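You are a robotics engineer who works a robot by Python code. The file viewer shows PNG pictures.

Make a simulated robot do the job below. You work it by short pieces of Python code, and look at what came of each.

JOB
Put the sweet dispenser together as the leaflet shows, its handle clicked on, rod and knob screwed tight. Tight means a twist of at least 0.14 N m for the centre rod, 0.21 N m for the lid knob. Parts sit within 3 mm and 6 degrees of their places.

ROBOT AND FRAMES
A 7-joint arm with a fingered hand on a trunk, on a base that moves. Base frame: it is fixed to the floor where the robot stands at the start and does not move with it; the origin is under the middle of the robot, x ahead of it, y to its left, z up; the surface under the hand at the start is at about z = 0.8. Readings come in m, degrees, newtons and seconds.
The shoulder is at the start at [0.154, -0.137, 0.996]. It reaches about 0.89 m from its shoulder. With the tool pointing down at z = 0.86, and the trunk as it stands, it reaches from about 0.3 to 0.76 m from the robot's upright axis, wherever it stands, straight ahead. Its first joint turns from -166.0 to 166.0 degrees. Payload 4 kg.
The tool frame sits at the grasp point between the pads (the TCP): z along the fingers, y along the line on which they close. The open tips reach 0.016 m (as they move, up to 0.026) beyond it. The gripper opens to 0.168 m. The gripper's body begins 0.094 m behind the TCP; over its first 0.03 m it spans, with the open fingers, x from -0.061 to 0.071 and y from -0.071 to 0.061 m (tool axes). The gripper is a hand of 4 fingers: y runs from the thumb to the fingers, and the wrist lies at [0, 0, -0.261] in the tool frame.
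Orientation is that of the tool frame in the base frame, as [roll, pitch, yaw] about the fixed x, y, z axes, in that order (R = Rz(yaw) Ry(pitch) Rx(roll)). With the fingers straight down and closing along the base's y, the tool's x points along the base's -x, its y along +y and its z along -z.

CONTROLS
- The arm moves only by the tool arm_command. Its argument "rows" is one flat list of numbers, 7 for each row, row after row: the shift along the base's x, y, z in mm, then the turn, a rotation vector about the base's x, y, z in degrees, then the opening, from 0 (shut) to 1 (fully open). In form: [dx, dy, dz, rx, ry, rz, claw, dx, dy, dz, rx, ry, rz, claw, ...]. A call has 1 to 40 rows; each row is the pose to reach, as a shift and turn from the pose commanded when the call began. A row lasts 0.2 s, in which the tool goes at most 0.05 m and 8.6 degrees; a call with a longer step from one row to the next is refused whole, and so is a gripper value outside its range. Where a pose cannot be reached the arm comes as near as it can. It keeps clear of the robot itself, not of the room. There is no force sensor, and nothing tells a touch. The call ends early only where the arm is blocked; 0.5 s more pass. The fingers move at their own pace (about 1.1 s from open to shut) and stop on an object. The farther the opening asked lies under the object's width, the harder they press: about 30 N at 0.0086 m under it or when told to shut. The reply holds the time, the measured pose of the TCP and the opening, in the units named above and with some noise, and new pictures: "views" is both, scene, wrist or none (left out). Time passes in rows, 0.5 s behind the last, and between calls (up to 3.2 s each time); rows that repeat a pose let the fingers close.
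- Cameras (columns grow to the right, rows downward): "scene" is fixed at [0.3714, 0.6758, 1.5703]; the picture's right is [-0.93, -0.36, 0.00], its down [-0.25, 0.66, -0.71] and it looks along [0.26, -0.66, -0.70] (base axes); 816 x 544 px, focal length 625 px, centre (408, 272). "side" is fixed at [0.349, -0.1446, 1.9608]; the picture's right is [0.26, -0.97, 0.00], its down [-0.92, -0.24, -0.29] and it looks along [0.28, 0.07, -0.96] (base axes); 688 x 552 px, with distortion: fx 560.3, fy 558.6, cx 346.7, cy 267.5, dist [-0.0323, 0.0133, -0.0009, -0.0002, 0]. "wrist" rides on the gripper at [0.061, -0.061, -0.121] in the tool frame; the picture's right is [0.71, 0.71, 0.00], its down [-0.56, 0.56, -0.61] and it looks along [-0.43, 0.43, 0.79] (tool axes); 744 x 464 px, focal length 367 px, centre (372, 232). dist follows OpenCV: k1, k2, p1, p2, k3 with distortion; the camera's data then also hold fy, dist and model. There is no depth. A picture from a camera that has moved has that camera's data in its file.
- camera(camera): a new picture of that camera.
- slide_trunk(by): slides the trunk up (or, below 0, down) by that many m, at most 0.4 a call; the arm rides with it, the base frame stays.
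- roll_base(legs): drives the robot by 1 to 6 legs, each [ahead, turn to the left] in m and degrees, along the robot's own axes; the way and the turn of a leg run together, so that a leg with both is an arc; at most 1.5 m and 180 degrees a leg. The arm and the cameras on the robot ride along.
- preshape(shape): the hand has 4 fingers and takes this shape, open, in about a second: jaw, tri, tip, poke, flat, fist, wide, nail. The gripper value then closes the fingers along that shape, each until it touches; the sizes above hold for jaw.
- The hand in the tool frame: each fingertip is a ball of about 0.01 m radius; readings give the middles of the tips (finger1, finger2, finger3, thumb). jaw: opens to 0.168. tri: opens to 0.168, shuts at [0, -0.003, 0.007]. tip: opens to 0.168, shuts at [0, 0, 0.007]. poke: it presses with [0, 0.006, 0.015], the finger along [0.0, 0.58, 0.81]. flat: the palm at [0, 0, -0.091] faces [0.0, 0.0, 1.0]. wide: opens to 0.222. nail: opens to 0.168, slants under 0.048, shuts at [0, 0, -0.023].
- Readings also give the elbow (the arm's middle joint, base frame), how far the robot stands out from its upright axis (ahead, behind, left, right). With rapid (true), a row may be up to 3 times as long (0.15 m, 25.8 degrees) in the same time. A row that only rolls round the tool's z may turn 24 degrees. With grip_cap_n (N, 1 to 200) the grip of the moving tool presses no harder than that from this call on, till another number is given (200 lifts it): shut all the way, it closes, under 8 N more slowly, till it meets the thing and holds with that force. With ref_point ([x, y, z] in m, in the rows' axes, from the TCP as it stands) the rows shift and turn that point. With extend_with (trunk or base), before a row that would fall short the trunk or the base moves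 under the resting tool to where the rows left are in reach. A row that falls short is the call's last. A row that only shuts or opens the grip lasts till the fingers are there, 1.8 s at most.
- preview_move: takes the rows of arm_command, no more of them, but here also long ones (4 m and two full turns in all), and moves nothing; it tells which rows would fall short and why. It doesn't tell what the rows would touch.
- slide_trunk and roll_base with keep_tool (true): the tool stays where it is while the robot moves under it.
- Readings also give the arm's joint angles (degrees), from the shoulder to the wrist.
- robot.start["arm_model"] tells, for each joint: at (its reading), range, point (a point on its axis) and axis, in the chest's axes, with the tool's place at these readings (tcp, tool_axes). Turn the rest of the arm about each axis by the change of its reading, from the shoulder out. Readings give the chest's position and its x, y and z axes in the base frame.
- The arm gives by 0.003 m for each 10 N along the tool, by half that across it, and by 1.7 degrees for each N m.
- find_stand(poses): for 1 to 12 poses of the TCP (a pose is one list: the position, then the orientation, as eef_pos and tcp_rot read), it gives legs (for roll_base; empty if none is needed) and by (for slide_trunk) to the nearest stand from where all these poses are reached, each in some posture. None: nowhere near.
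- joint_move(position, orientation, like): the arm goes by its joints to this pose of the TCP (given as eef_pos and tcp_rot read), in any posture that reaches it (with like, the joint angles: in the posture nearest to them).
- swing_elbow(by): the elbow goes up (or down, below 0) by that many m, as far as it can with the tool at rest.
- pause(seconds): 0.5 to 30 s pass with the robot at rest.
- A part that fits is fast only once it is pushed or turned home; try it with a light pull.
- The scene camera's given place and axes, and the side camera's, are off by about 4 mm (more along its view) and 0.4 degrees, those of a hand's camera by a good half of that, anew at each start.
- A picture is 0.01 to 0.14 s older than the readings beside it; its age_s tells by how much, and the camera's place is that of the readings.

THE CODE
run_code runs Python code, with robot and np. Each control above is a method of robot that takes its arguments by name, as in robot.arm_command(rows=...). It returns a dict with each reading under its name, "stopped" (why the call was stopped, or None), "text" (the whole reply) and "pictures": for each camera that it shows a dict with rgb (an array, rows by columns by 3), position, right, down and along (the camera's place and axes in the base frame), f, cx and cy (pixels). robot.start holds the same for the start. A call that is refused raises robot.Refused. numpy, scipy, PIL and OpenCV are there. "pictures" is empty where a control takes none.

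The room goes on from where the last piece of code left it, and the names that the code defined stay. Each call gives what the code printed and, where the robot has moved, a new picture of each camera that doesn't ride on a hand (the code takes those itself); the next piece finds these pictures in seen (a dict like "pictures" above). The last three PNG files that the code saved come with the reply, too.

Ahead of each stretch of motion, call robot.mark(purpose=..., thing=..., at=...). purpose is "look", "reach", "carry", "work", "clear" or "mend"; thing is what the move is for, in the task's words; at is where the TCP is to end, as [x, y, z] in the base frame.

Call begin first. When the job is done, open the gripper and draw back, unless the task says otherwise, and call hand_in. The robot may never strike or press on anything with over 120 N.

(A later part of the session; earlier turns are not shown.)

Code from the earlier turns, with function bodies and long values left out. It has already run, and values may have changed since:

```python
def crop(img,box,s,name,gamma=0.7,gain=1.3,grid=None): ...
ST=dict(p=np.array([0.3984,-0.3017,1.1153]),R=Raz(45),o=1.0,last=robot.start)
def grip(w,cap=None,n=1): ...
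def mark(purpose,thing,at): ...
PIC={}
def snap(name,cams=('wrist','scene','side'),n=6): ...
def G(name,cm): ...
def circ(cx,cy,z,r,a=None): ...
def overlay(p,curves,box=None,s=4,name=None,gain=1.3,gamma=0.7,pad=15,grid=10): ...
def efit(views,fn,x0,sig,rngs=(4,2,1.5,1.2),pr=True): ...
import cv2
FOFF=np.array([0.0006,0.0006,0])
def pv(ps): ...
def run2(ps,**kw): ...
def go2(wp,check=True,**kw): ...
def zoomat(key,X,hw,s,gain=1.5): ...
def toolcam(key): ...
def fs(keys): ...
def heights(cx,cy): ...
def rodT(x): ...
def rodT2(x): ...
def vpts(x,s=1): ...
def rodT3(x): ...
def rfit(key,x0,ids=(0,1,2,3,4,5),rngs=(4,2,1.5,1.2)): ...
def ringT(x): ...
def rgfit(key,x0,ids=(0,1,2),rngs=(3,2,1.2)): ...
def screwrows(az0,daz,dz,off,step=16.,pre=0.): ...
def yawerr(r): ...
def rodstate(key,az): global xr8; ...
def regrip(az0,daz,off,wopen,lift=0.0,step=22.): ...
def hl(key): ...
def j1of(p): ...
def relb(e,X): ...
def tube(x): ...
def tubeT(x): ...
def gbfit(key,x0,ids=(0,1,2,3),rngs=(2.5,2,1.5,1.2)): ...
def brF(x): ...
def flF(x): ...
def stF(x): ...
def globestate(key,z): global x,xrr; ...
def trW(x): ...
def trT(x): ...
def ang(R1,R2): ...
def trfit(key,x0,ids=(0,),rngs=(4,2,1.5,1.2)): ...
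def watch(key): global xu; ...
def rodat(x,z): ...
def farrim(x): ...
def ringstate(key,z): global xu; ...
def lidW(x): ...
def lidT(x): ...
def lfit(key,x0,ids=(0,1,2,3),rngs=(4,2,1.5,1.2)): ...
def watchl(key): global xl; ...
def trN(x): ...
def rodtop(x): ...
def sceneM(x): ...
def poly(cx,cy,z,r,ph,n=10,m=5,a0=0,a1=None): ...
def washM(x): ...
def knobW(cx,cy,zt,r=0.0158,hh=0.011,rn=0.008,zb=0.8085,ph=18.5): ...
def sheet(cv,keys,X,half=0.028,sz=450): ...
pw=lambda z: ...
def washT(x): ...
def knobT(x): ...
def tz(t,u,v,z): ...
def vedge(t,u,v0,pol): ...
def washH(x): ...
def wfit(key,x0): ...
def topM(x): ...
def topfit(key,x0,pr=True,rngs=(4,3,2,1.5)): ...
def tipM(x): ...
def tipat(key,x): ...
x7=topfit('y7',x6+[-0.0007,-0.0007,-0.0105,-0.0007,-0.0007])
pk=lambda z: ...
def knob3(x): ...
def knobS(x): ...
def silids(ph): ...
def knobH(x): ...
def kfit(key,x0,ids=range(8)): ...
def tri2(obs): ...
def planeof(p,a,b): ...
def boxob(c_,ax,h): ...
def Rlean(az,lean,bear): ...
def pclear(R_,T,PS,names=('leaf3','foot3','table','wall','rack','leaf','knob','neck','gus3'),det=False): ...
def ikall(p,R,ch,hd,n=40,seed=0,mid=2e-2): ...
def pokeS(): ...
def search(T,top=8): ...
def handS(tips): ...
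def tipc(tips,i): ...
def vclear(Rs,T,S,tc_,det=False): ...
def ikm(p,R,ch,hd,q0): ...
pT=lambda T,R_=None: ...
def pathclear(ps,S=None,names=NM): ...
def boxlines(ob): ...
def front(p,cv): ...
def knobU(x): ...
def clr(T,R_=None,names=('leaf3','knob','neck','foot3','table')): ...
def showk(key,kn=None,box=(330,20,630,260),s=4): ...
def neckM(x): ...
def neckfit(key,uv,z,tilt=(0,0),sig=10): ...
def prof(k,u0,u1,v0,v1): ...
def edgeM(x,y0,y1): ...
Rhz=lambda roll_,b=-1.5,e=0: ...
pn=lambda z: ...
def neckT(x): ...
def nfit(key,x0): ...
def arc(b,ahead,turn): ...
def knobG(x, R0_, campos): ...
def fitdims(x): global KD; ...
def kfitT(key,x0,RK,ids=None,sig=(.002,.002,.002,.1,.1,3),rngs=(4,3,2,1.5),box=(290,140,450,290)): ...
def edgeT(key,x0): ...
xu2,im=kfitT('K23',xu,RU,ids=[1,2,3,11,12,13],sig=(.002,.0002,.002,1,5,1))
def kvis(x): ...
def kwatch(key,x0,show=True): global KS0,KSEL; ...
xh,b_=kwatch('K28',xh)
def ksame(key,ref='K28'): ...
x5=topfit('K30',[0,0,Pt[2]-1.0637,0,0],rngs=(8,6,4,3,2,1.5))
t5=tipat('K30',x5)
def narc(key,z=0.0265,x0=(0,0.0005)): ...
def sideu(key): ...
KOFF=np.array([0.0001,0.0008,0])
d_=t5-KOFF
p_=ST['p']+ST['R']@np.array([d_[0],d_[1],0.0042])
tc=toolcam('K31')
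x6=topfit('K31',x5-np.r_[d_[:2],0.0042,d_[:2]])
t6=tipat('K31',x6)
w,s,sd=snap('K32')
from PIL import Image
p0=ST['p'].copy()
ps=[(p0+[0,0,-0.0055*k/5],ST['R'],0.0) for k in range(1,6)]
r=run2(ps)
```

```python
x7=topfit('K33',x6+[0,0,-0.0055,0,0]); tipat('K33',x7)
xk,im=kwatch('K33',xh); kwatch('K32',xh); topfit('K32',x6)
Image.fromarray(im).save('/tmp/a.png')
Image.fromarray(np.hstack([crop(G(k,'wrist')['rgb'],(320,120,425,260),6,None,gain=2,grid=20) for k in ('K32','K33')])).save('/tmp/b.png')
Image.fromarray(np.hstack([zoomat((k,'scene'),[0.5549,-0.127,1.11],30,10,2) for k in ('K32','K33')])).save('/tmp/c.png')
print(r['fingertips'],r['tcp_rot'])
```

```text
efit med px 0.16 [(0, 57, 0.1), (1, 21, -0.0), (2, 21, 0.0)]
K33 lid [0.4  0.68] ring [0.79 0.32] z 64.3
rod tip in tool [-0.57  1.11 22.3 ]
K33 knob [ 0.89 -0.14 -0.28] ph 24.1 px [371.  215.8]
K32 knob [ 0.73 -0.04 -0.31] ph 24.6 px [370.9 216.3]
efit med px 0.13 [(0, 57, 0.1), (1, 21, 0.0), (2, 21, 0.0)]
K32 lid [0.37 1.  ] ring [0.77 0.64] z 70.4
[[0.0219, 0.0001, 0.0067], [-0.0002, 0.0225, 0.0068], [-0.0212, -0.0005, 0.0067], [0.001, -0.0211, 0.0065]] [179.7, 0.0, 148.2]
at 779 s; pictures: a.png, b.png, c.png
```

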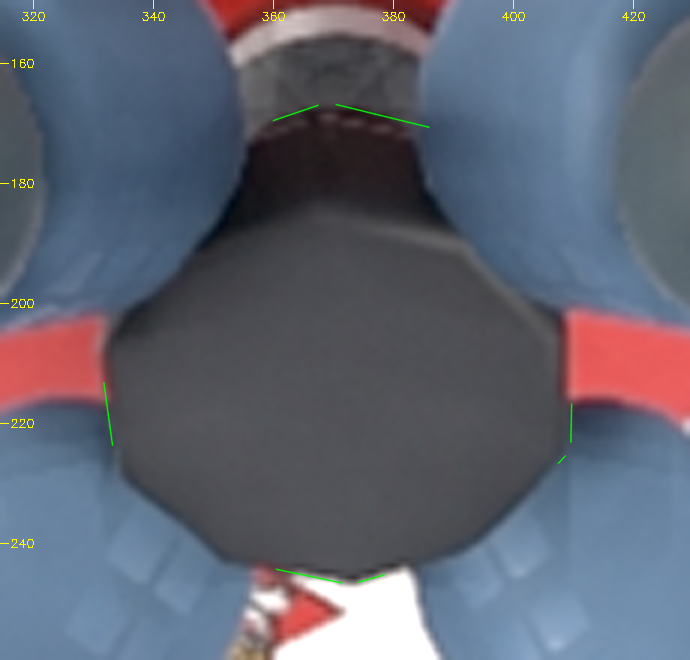

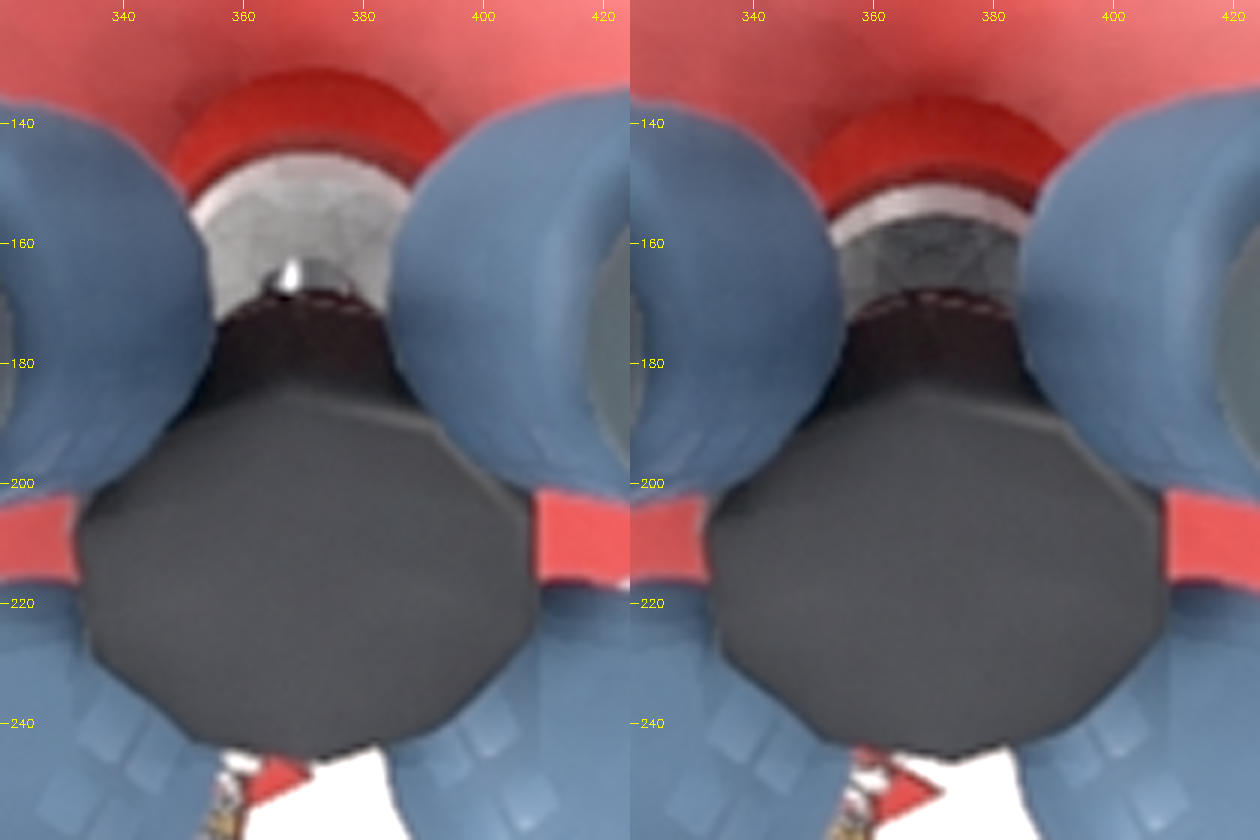

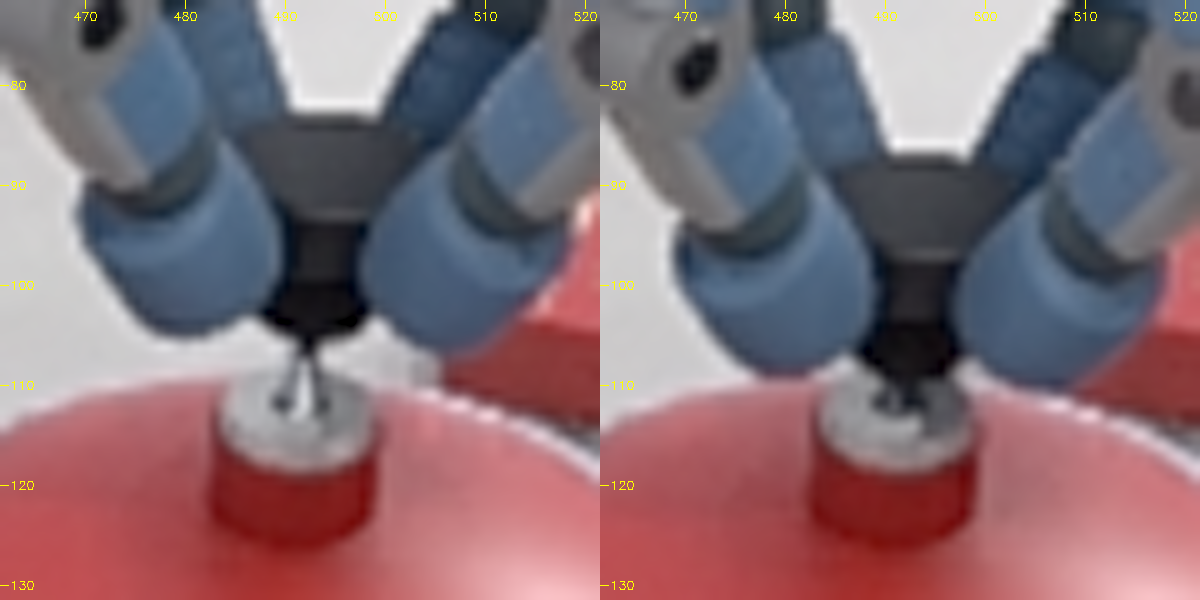

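```python
mark('work','lid knob',[0.5547,-0.1306,1.1245])
p0=ST['p'].copy()
ps=[(p0+[0,0,-0.003*k/3],ST['R'],0.0) for k in range(1,4)]
r=run2(ps)
snap('K34')
x8=topfit('K34',x7+[0,0,-0.002,0,0]); tipat('K34',x8)
xk,im=kwatch('K34',xh)
Image.fromarray(np.hstack([crop(G(k,'wrist')['rgb'],(320,120,425,260),6,None,gain=2,grid=20) for k in ('K33','K34')])).save('/tmp/b.png')
Image.fromarray(np.hstack([zoomat((k,'scene'),[0.5549,-0.127,1.11],30,10,2) for k in ('K33','K34')])).save('/tmp/c.png')
print(r['fingertips'],r['tcp_rot'])
```

```text
t 779.8 pos [0.5556, -0.1299, 1.1255] open 0.025 q [-16.2, 30.6, 7.0, 79.1, 3.1, 93.7, -52.7] err [-0.6  1.   0.2] 0.37
efit med px 0.14 [(0, 57, 0.1), (1, 21, -0.0), (2, 21, 0.1)]
K34 lid [0.8  0.07] ring [ 1.19 -0.3 ] z 61.47
rod tip in tool [-0.18  0.49 19.48]
K34 knob [ 0.75 -0.03 -0.12] ph 24.0 px [370.9 216. ]
[[0.0219, 0.0001, 0.0067], [-0.0002, 0.0225, 0.0068], [-0.0212, -0.0005, 0.0067], [0.001, -0.0211, 0.0065]] [179.7, 0.1, 148.2]
at 780 s; pictures: scene, side, b.png, c.png
```

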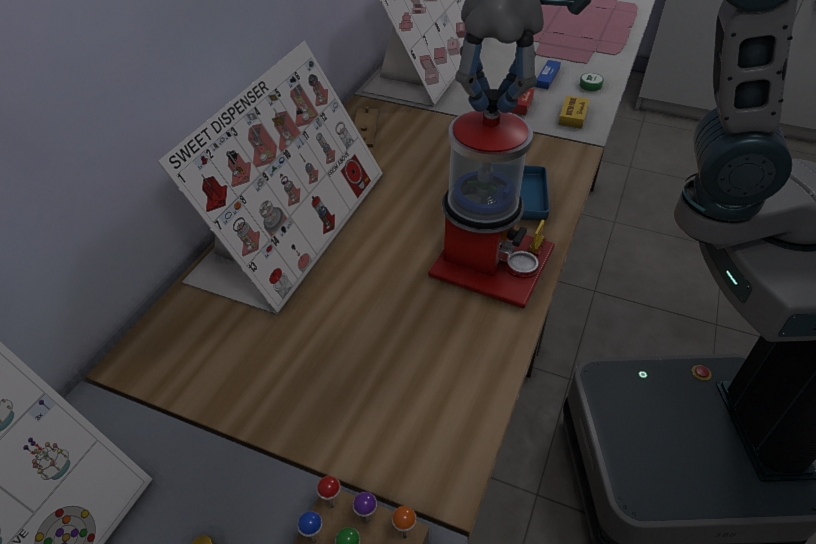

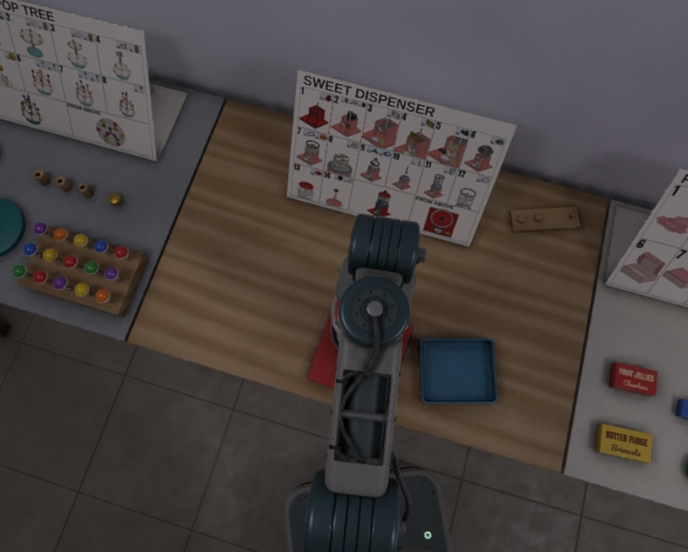

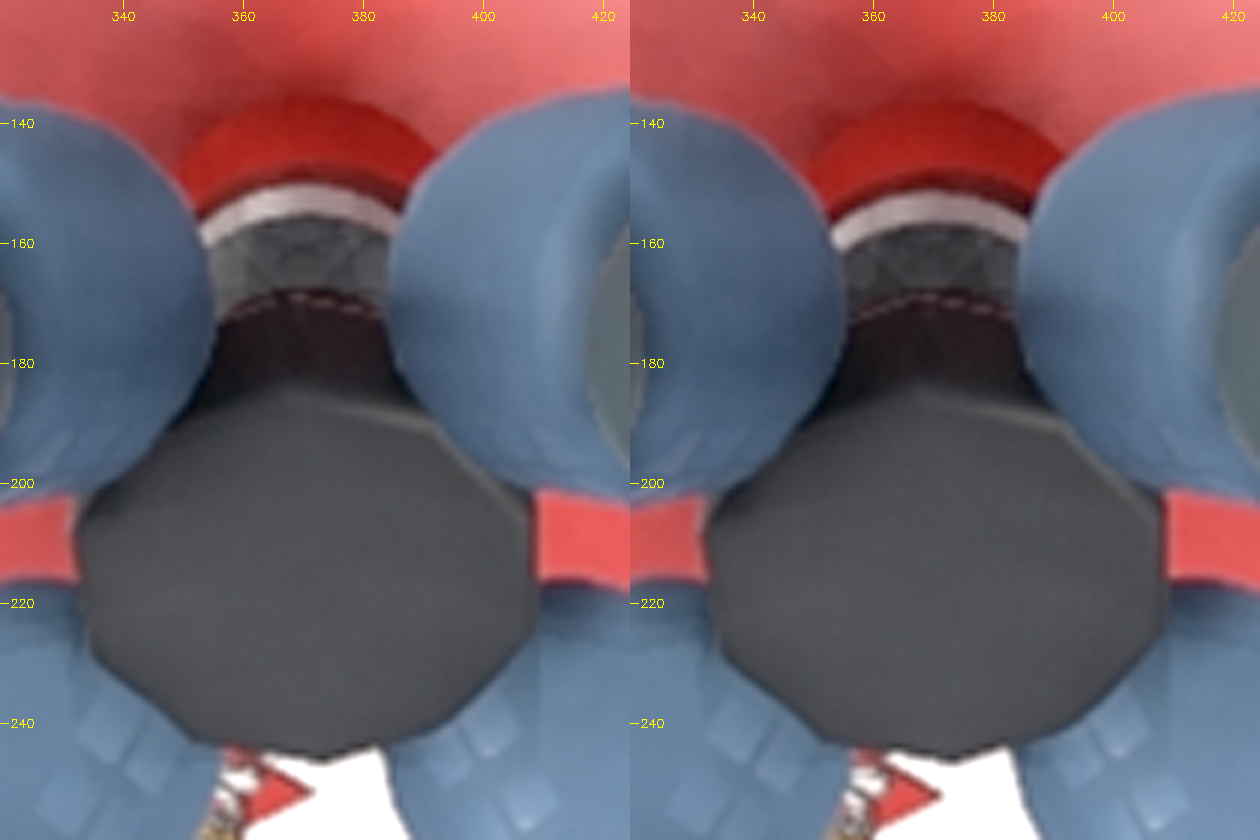

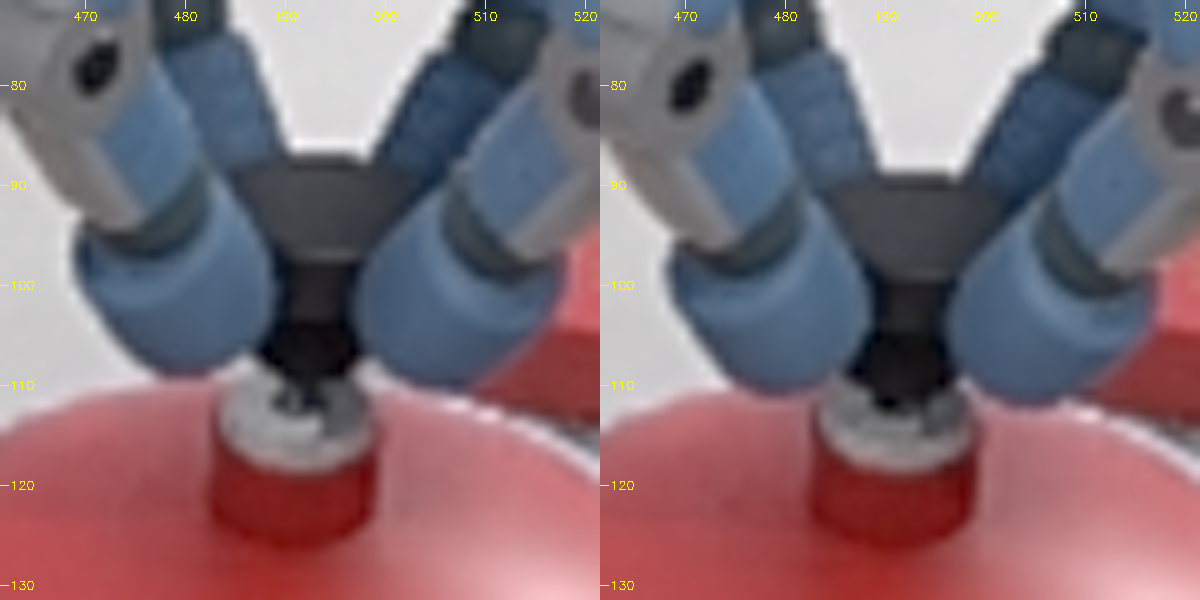

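```python
p0=ST['p'].copy()
ps=[(p0+np.array([-0.0004,-0.0004,-0.003])*k/3,ST['R'],0.0) for k in range(1,4)]
r=run2(ps)
snap('K35')
x9=topfit('K35',x8+[0,0,-0.0015,0,0]); tipat('K35',x9)
xk,im=kwatch('K35',xh)
Image.fromarray(np.hstack([crop(G(k,'wrist')['rgb'],(320,120,425,260),6,None,gain=2,grid=20) for k in ('K34','K35')])).save('/tmp/b.png')
Image.fromarray(np.hstack([zoomat((k,'scene'),[0.5549,-0.127,1.11],30,10,2) for k in ('K34','K35')])).save('/tmp/c.png')
print(r['fingertips'],r['tcp_rot'])
```

```text
t 781.0 pos [0.5551, -0.1302, 1.1226] open 0.025 q [-16.3, 30.6, 6.9, 79.7, 4.0, 93.2, -53.5] err [-0.7  1.1  0.3] 0.46
efit med px 0.12 [(0, 56, 0.0), (1, 21, -0.0), (2, 21, 0.1)]
K35 lid [0.52 0.18] ring [ 0.96 -0.24] z 59.56
rod tip in tool [-0.43  0.58 17.57]
K35 knob [0.33 0.31 0.29] ph 22.9 px [370.8 216.5]
[[0.0219, 0.0001, 0.0067], [-0.0002, 0.0225, 0.0068], [-0.0212, -0.0005, 0.0067], [0.001, -0.0211, 0.0065]] [179.6, 0.1, 148.2]
at 781 s; pictures: scene, side, b.png, c.png
```

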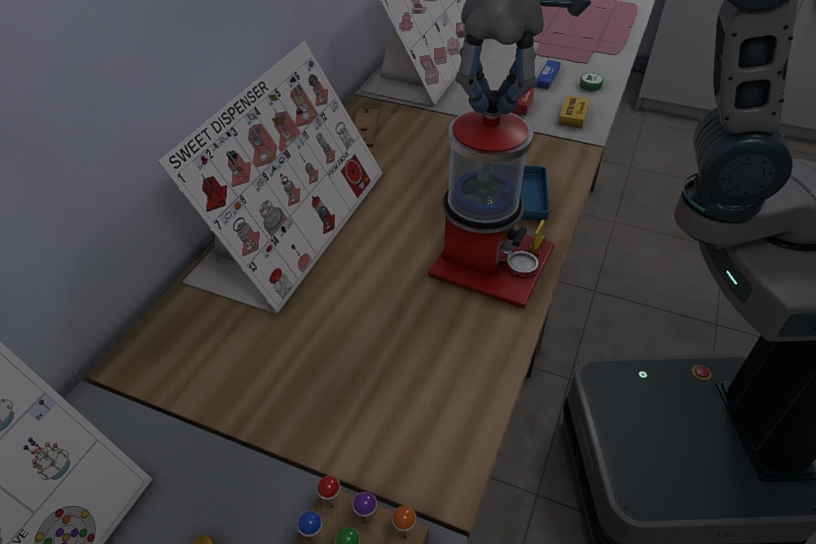

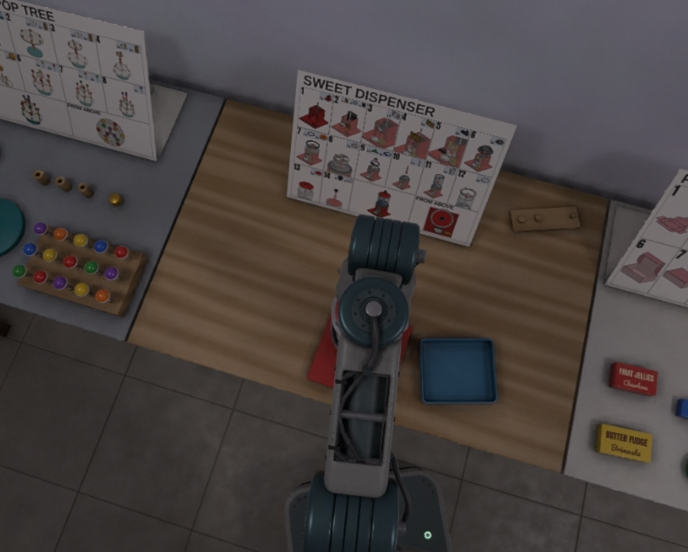

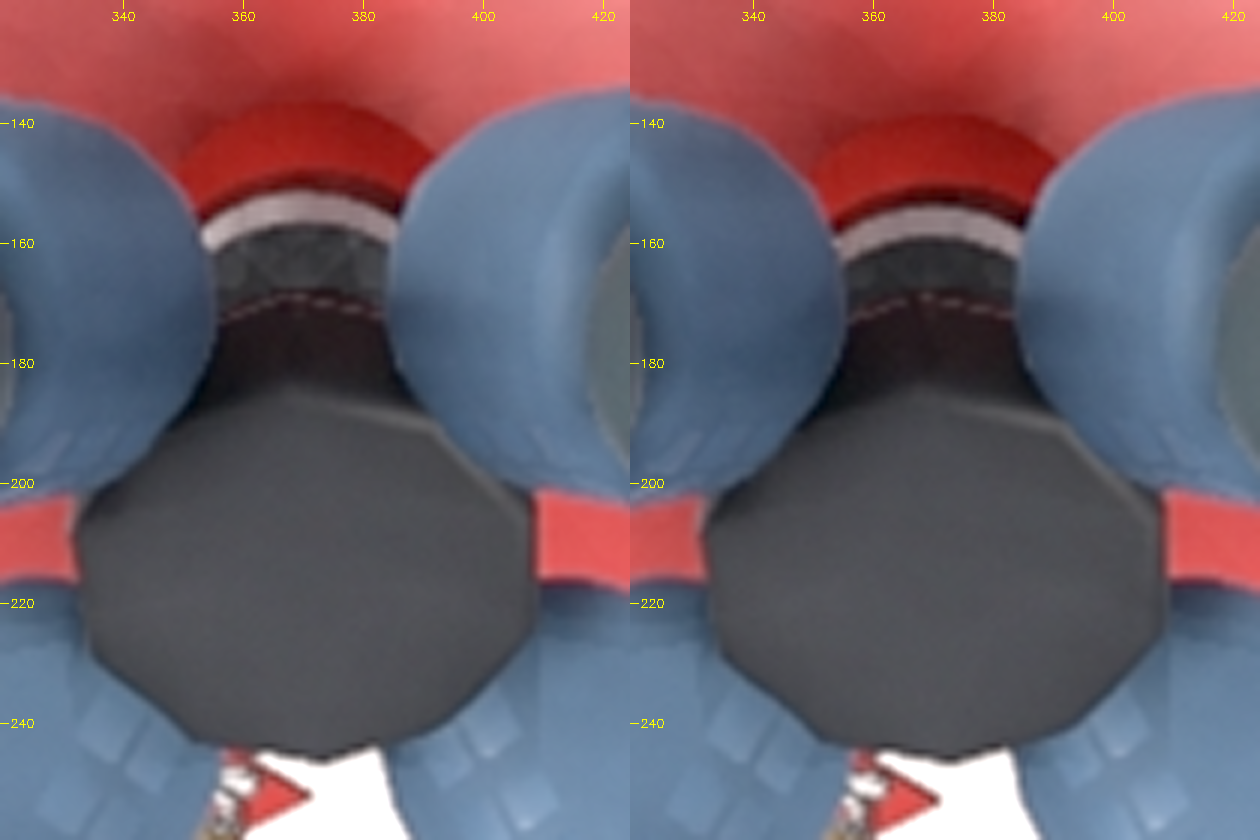

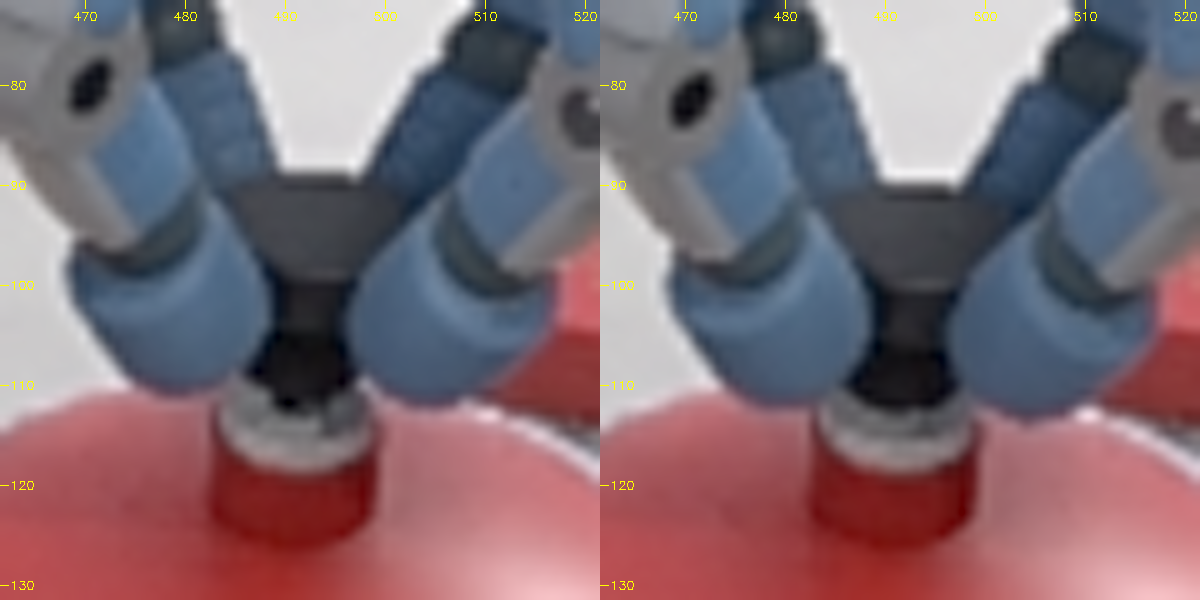

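```python
offk=FOFF+np.array([-0.0002,0.0006,0])
print(r["joints allow a turn about the tool's z of"])
ps=screwrows(13,-212,-0.0007,offk,step=14.,pre=-0.0015)
t=pv(ps); print(t)
if 'every row' in t:
    mark('work','lid knob',ps[-1][0].tolist())
    r=run2(ps); azk=13-212
    print('yawerr',yawerr(r), r['fingertips'], r["joints allow a turn about the tool's z of"])
    snap('K36')
    x10=topfit('K36',x9+[0,0,-0.0007,0,0]); tipat('K36',x10)
    xk,im=kwatch('K36',xh)
    Image.fromarray(np.hstack([crop(G(k,'wrist')['rgb'],(320,120,425,260),6,None,gain=2,grid=20) for k in ('K35','K36')])).save('/tmp/b.png')
    Image.fromarray(np.hstack([zoomat((k,'scene'),[0.5549,-0.127,1.11],30,10,2) for k in ('K35','K36')])).save('/tmp/c.png')
```

```text
[230.0, -130.0]
every row is in reach
fingertips at the last pose, as now bent (base frame): [[0.566, -0.148, 1.113], [0.536, -0.138, 1.112], [0.547, -0.11, 1.113], [0.575, -0.119, 1.112]]
t 784.7 pos [0.5554, -0.1283, 1.1215] open 0.0254 q [-33.4, 53.9, 15.5, 68.6, 0.2, 96.0, 156.2] err [-1.6  0.9  1.4] 0.22
yawerr 0.19999994923041076 [[0.0219, 0.0001, 0.0067], [-0.0002, 0.0225, 0.0068], [-0.0212, -0.0005, 0.0067], [-0.0004, -0.021, 0.0067]] [10.0, -340.0]
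efit med px 0.13 [(0, 55, 0.1), (1, 20, -0.0), (2, 20, 0.0)]
K36 lid [-0.18  0.43] ring [-0.55  1.03] z 58.78
rod tip in tool [ 0.3  -0.41 16.78]
K36 knob [ 0.77 -0.   -0.5 ] ph 24.8 px [371.  216.5]
at 785 s; pictures: scene, side, b.png, c.png
```

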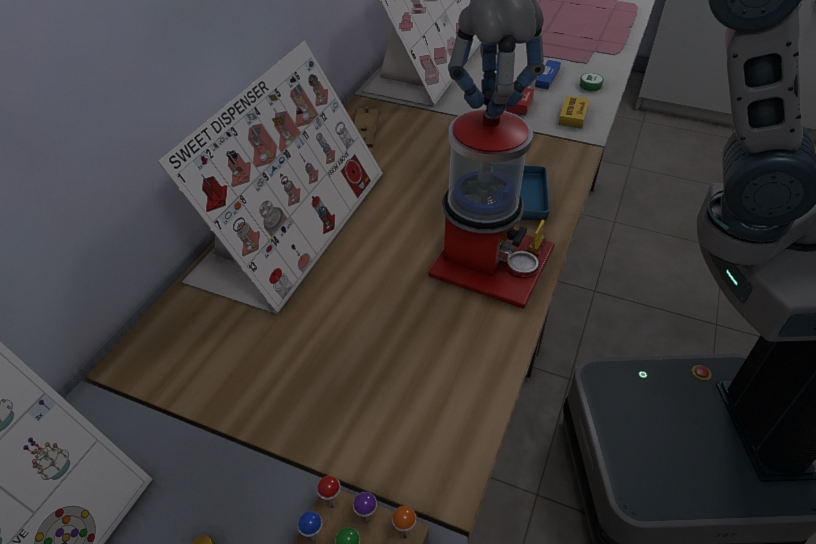

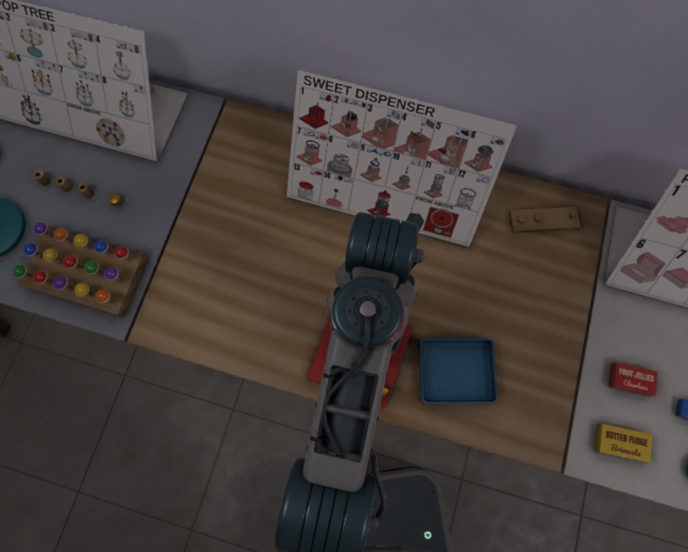

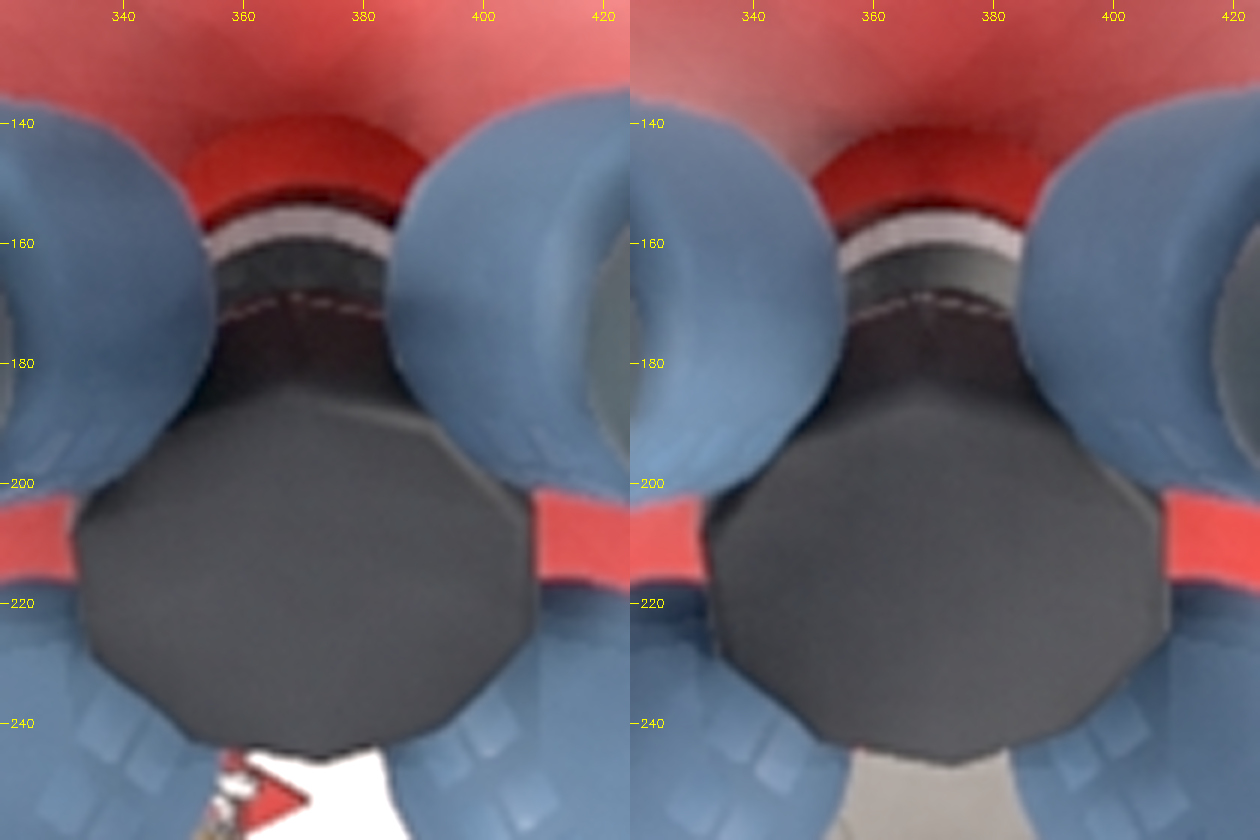

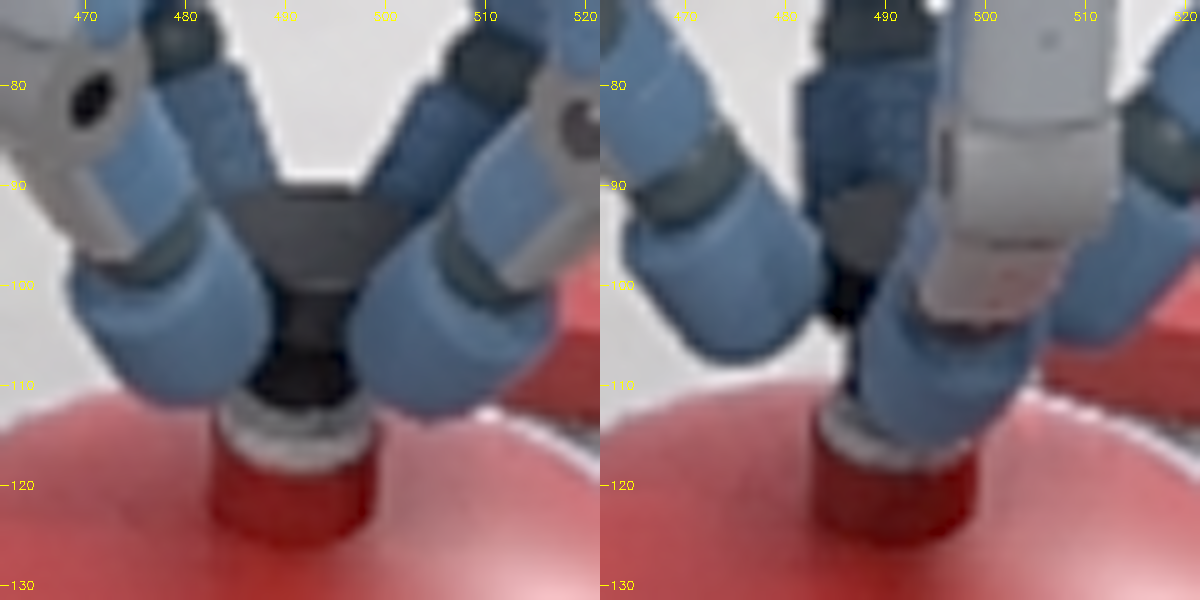

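```python
ps=regrip(azk,325,offk,0.050,lift=0.0028)
ps=[(p_+np.array([-0.0003,0.0006,0]),R_,o_) for p_,R_,o_ in ps]
ps=[ps[0]]+ps
t=pv(ps); print(t)
if 'every row' in t:
    mark('work','lid knob',ps[-1][0].tolist())
    r=run2(ps); azk+=325
    print('az',azk,'yawerr',yawerr(r), r['fingertips'], r["joints allow a turn about the tool's z of"])
    snap('K37')
    x11=topfit('K37',x10); tipat('K37',x11)
    Image.fromarray(crop(G('K37','wrist')['rgb'],(300,110,445,270),6,None,gain=2,grid=20)).save('/tmp/b.png')
    Image.fromarray(zoomat(('K37','scene'),[0.5549,-0.127,1.11],30,12,2)).save('/tmp/c.png')
```

```text
every row is in reach
fingertips at the last pose, as now bent (base frame): [[0.553, -0.151, 1.116], [0.534, -0.125, 1.115], [0.559, -0.108, 1.116], [0.577, -0.132, 1.116]]
t 788.8 pos [0.5563, -0.1284, 1.1228] open 0.0509 q [-2.6, 12.0, 4.0, 83.1, -4.1, 92.9, -153.7] err [-0.7  0.9 -0.1] 0.64
az 126 yawerr 0.600173771379296 [[0.0348, -0.0003, 0.0081], [0.0002, 0.0361, 0.0067], [-0.0343, 0.0001, 0.0054], [0.0003, -0.0351, 0.007]] [340.0, -20.0]
efit med px 0.12 [(0, 47, 0.0), (1, 17, -0.0), (2, 16, 0.0)]
K37 lid [0.07 1.09] ring [0.14 1.8 ] z 59.33
rod tip in tool [ 0.    0.13 17.32]
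at 789 s; pictures: scene, side, b.png, c.png
```

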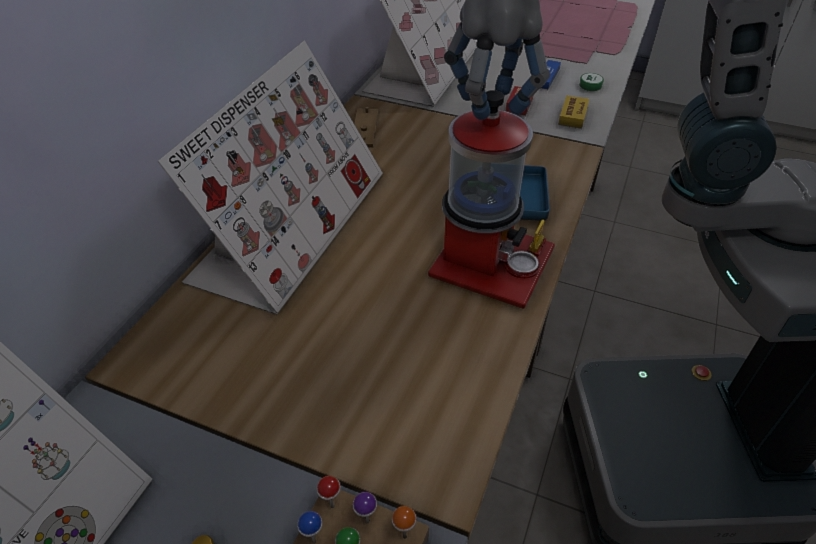

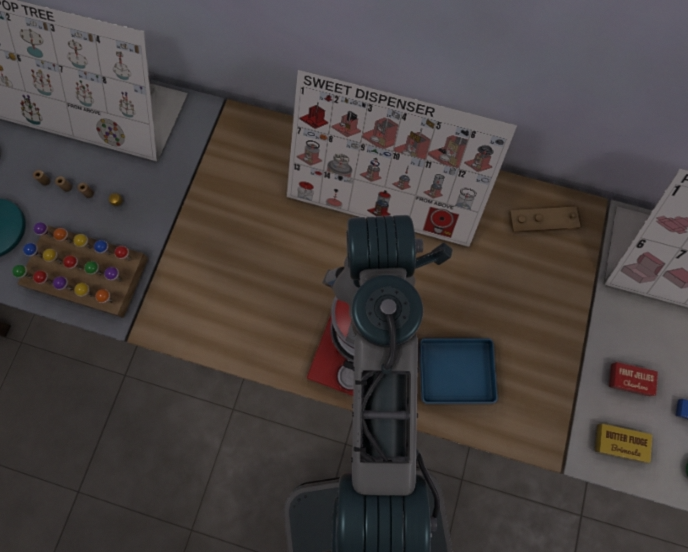

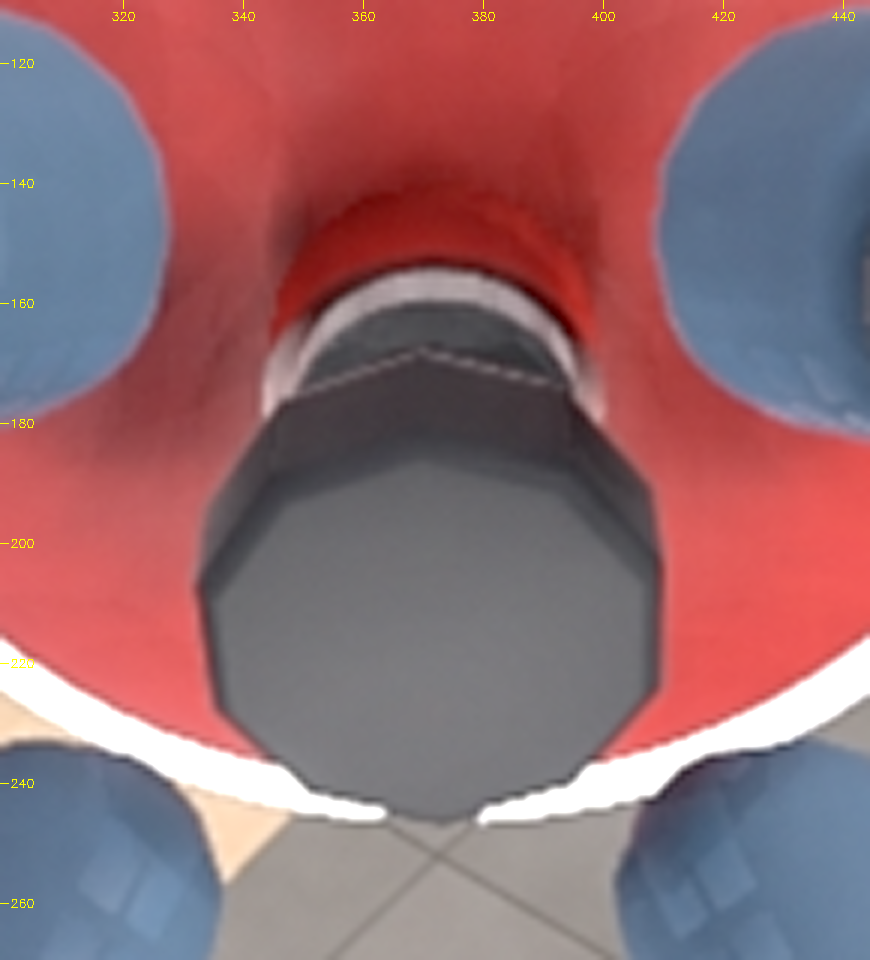

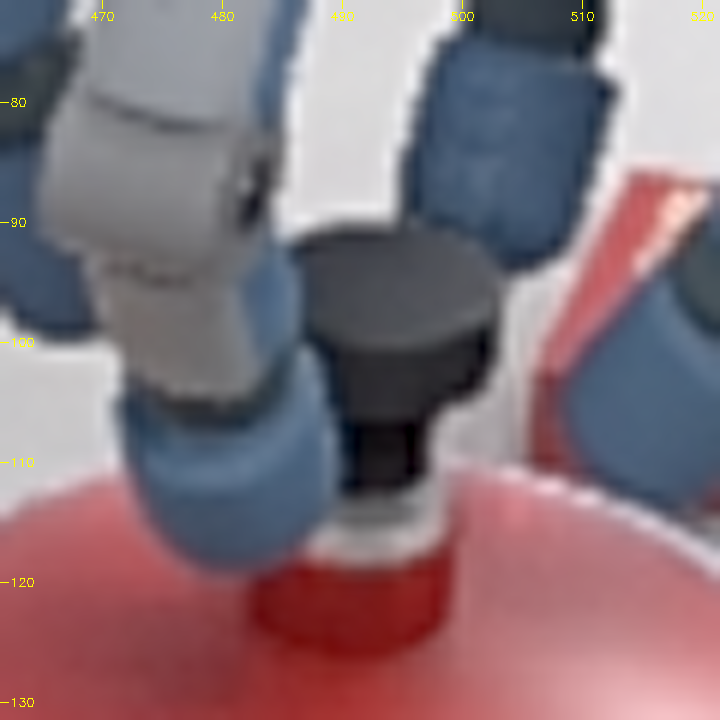

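```python
def kfree(key,x0=(0.0003,0.0003,0.0005,25,0.0158,0.0104)):
    tc=toolcam(key); x=np.array(x0,float)
    x=efit([(tc,silids(x[3]))],knobS,x,[.002,.002,.002,5,.0001,.0003],rngs=(4,2.5,1.5),pr=False)
    print(key,'free knob',(x[:3]*1e3).round(2),'ph',x[3].round(1),'r,hh',(x[4:6]*1e3).round(2)); return x,tc
xf,tc=kfree('K37')
cur=knobS(xf); ids=[i if np.isscalar(i) else i[0] for i in silids(xf[3])]
Image.fromarray(overlay(tc,[cur[i] for i in ids],box=(300,110,445,270),s=6,gain=2,grid=20)).save('/tmp/b.png')
print('knob top edge above ring top mm',(x11[2]-xf[2])*1e3)
```

```text
K37 free knob [0.01 1.1  1.52] ph 23.9 r,hh [15.78 10.23]
knob top edge above ring top mm 57.81149993193601
at 789 s; pictures: b.png
```

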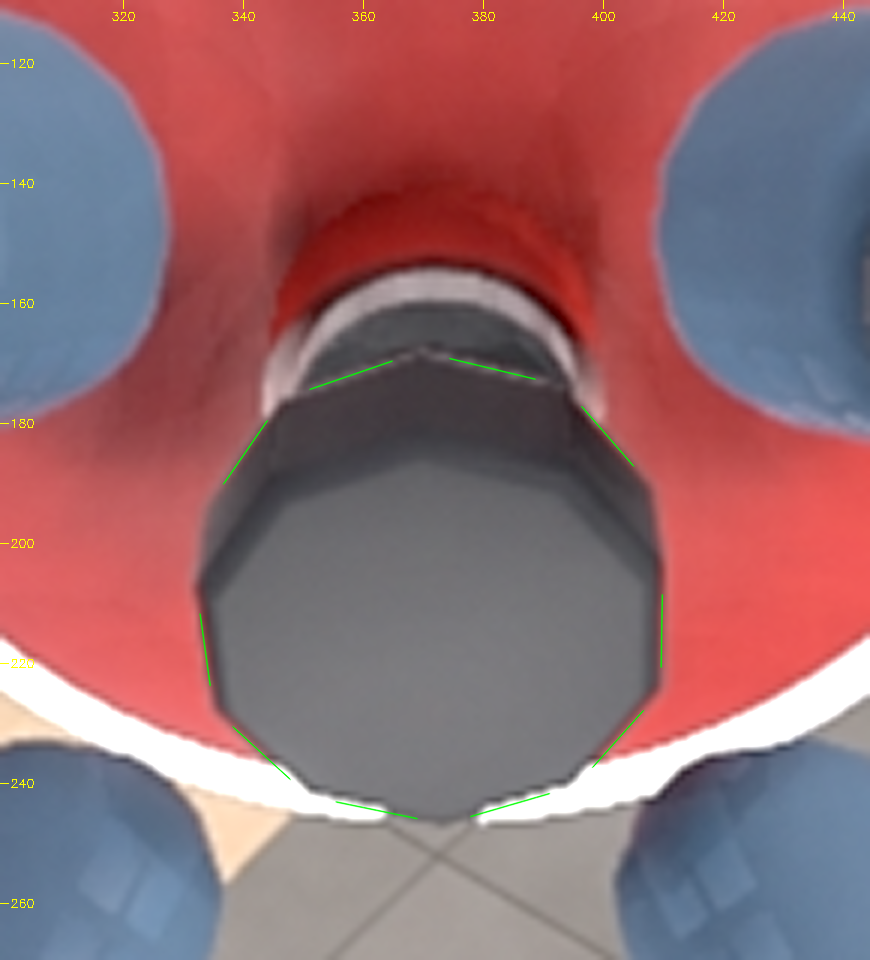

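```python
offk=FOFF+np.array([0.0,0.0004,0])
def kstroke(key,daz,dz,pre,cap=12,close=True,step=16.):
    global azk,r
    if close: r=grip(0,cap,n=4)
    ps=screwrows(azk,daz,dz,offk,step=step,pre=pre)
    t=pv(ps)
    if 'every row' not in t: print(t); return
    mark('work','lid knob',ps[-1][0].tolist())
    r=run2(ps); azk+=daz
    print('az',azk,'yawerr',round(yawerr(r),2), r['fingertips'], r["joints allow a turn about the tool's z of"])
    snap(key)
    x_=topfit(key,x11+[0,0,-0.001,0,0]); tipat(key,x_)
    xk,im=kwatch(key,xh)
    Image.fromarray(crop(G(key,'wrist')['rgb'],(320,120,425,260),6,None,gain=2,grid=20)).save('/tmp/b.png')
    return x_
x12=kstroke('K38',-322,-0.0011,-0.0015)
```

```text
t 791.0 pos [0.5563, -0.1285, 1.1224] rot [179.9, -0.2, -99.0] open 0.0268 q [-2.6, 11.9, 4.0, 83.2, -3.6, 92.8, -153.7] stopped None err mm [-0.7  0.8 -0.5] deg 0.22
tips [[0.0223, 0.0008, 0.0055], [0.0003, 0.0237, 0.0073], [-0.0225, 0.0002, 0.0055], [0.0001, -0.022, 0.0057]]
t 795.6 pos [0.5554, -0.1282, 1.1215] open 0.026 q [-33.6, 54.3, 15.4, 68.8, -1.8, 95.8, 155.2] err [-1.1  0.5  1.2] 0.32
az -196 yawerr -0.0 [[0.0223, 0.0008, 0.0055], [0.0003, 0.0237, 0.0073], [-0.0225, 0.0002, 0.0055], [-0.0001, -0.0213, 0.0071]] [20.0, -340.0]
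efit med px 0.12 [(0, 55, 0.0), (1, 19, -0.0), (2, 21, 0.0)]
K38 lid [-0.17  0.56] ring [-0.57  1.1 ] z 57.98
rod tip in tool [ 0.35 -0.27 15.97]
K38 knob [ 0.91  0.28 -0.28] ph 23.9 px [371.8 216.4]
at 796 s; pictures: scene, side, b.png
```

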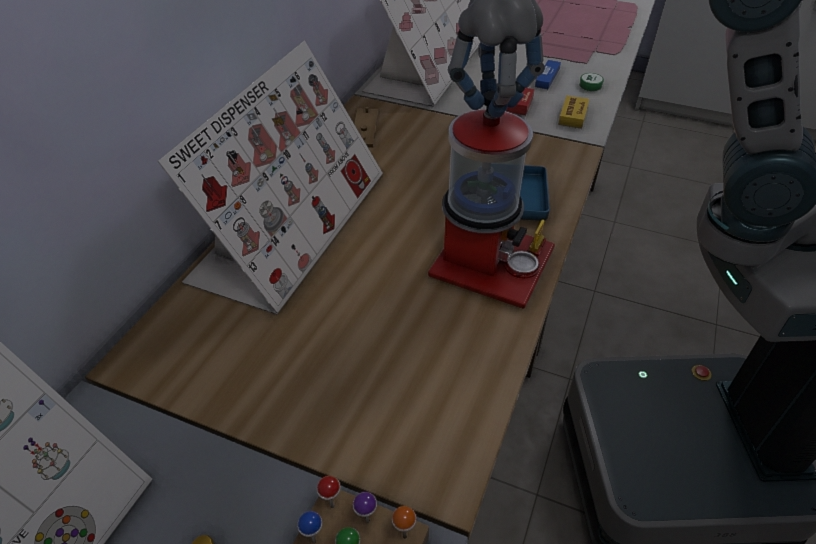

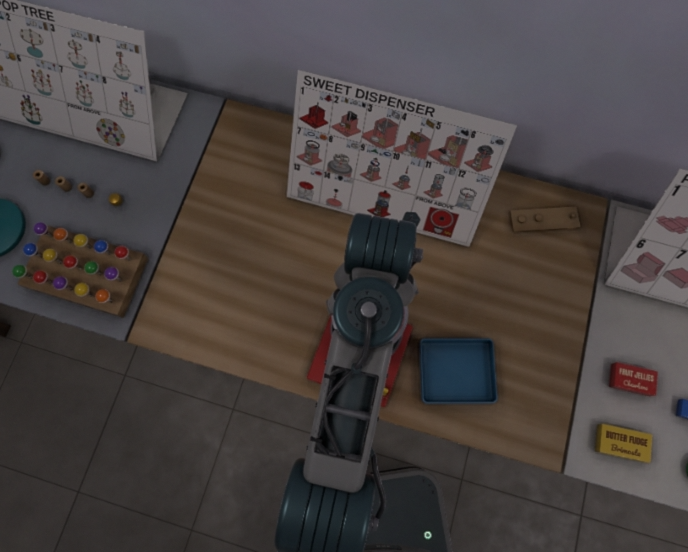

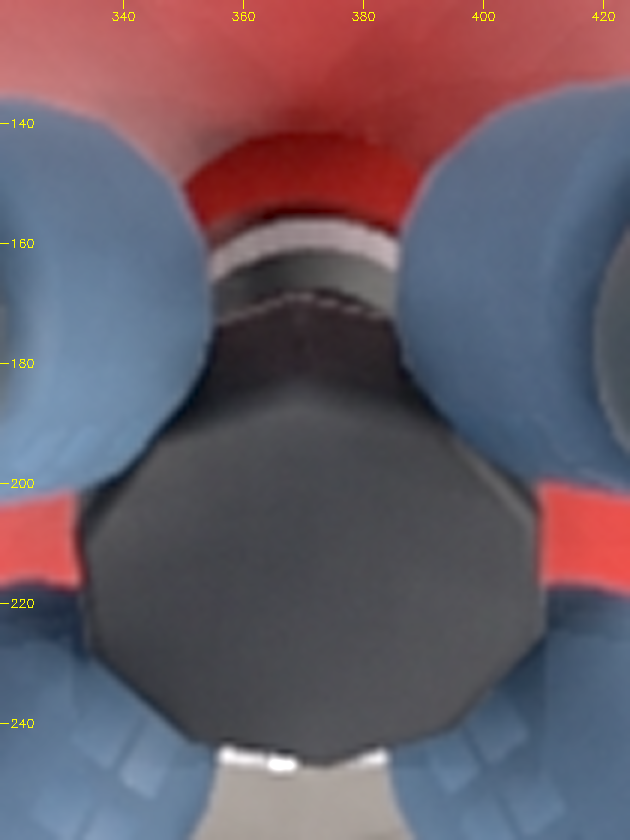

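```python
def kback(key,daz,lift,shift=(0,0,0)):
    global azk,r
    ps=regrip(azk,daz,offk,0.050,lift=lift)
    ps=[(p_+np.array(shift),R_,o_) for p_,R_,o_ in ps]; ps=[ps[0]]+ps
    t=pv(ps)
    if 'every row' not in t: print(t); return
    mark('work','lid knob',ps[-1][0].tolist())
    r=run2(ps); azk+=daz
    print('az',azk,'yawerr',round(yawerr(r),2), r["joints allow a turn about the tool's z of"])
    snap(key)
    x_=topfit(key,x11+[0,0,-0.001,0,0]); tipat(key,x_)
    xf,tc=kfree(key)
    cur=knobS(xf)
    Image.fromarray(overlay(tc,[cur[i] for i in silids(xf[3])],box=(300,110,445,270),s=6,gain=2,grid=20)).save('/tmp/b.png')
    Image.fromarray(np.hstack([zoomat((k,'scene'),[0.5549,-0.127,1.11],30,10,2) for k in ('K37',key)])).save('/tmp/c.png')
    print('knob top edge above ring top mm',((x_[2]-xf[2])*1e3).round(2))
    return x_,xf
o_=kback('K39',324,0.0015)
```

```text
t 799.6 pos [0.557, -0.1282, 1.1215] open 0.0505 q [-1.9, 11.0, 3.9, 83.5, -4.6, 92.6, -154.8] err [-0.   1.1 -0.3] 0.42
az 128 yawerr 0.3 [340.0, -20.0]
efit med px 0.11 [(0, 45, 0.0), (1, 16, -0.0), (2, 15, 0.0)]
K39 lid [-0.12  0.92] ring [-0.08  1.59] z 58.89
rod tip in tool [-0.16 -0.06 16.88]
K39 free knob [-0.1   0.94  1.78] ph 23.8 r,hh [15.77 10.28]
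knob top edge above ring top mm 57.11
at 800 s; pictures: scene, side, b.png, c.png
```

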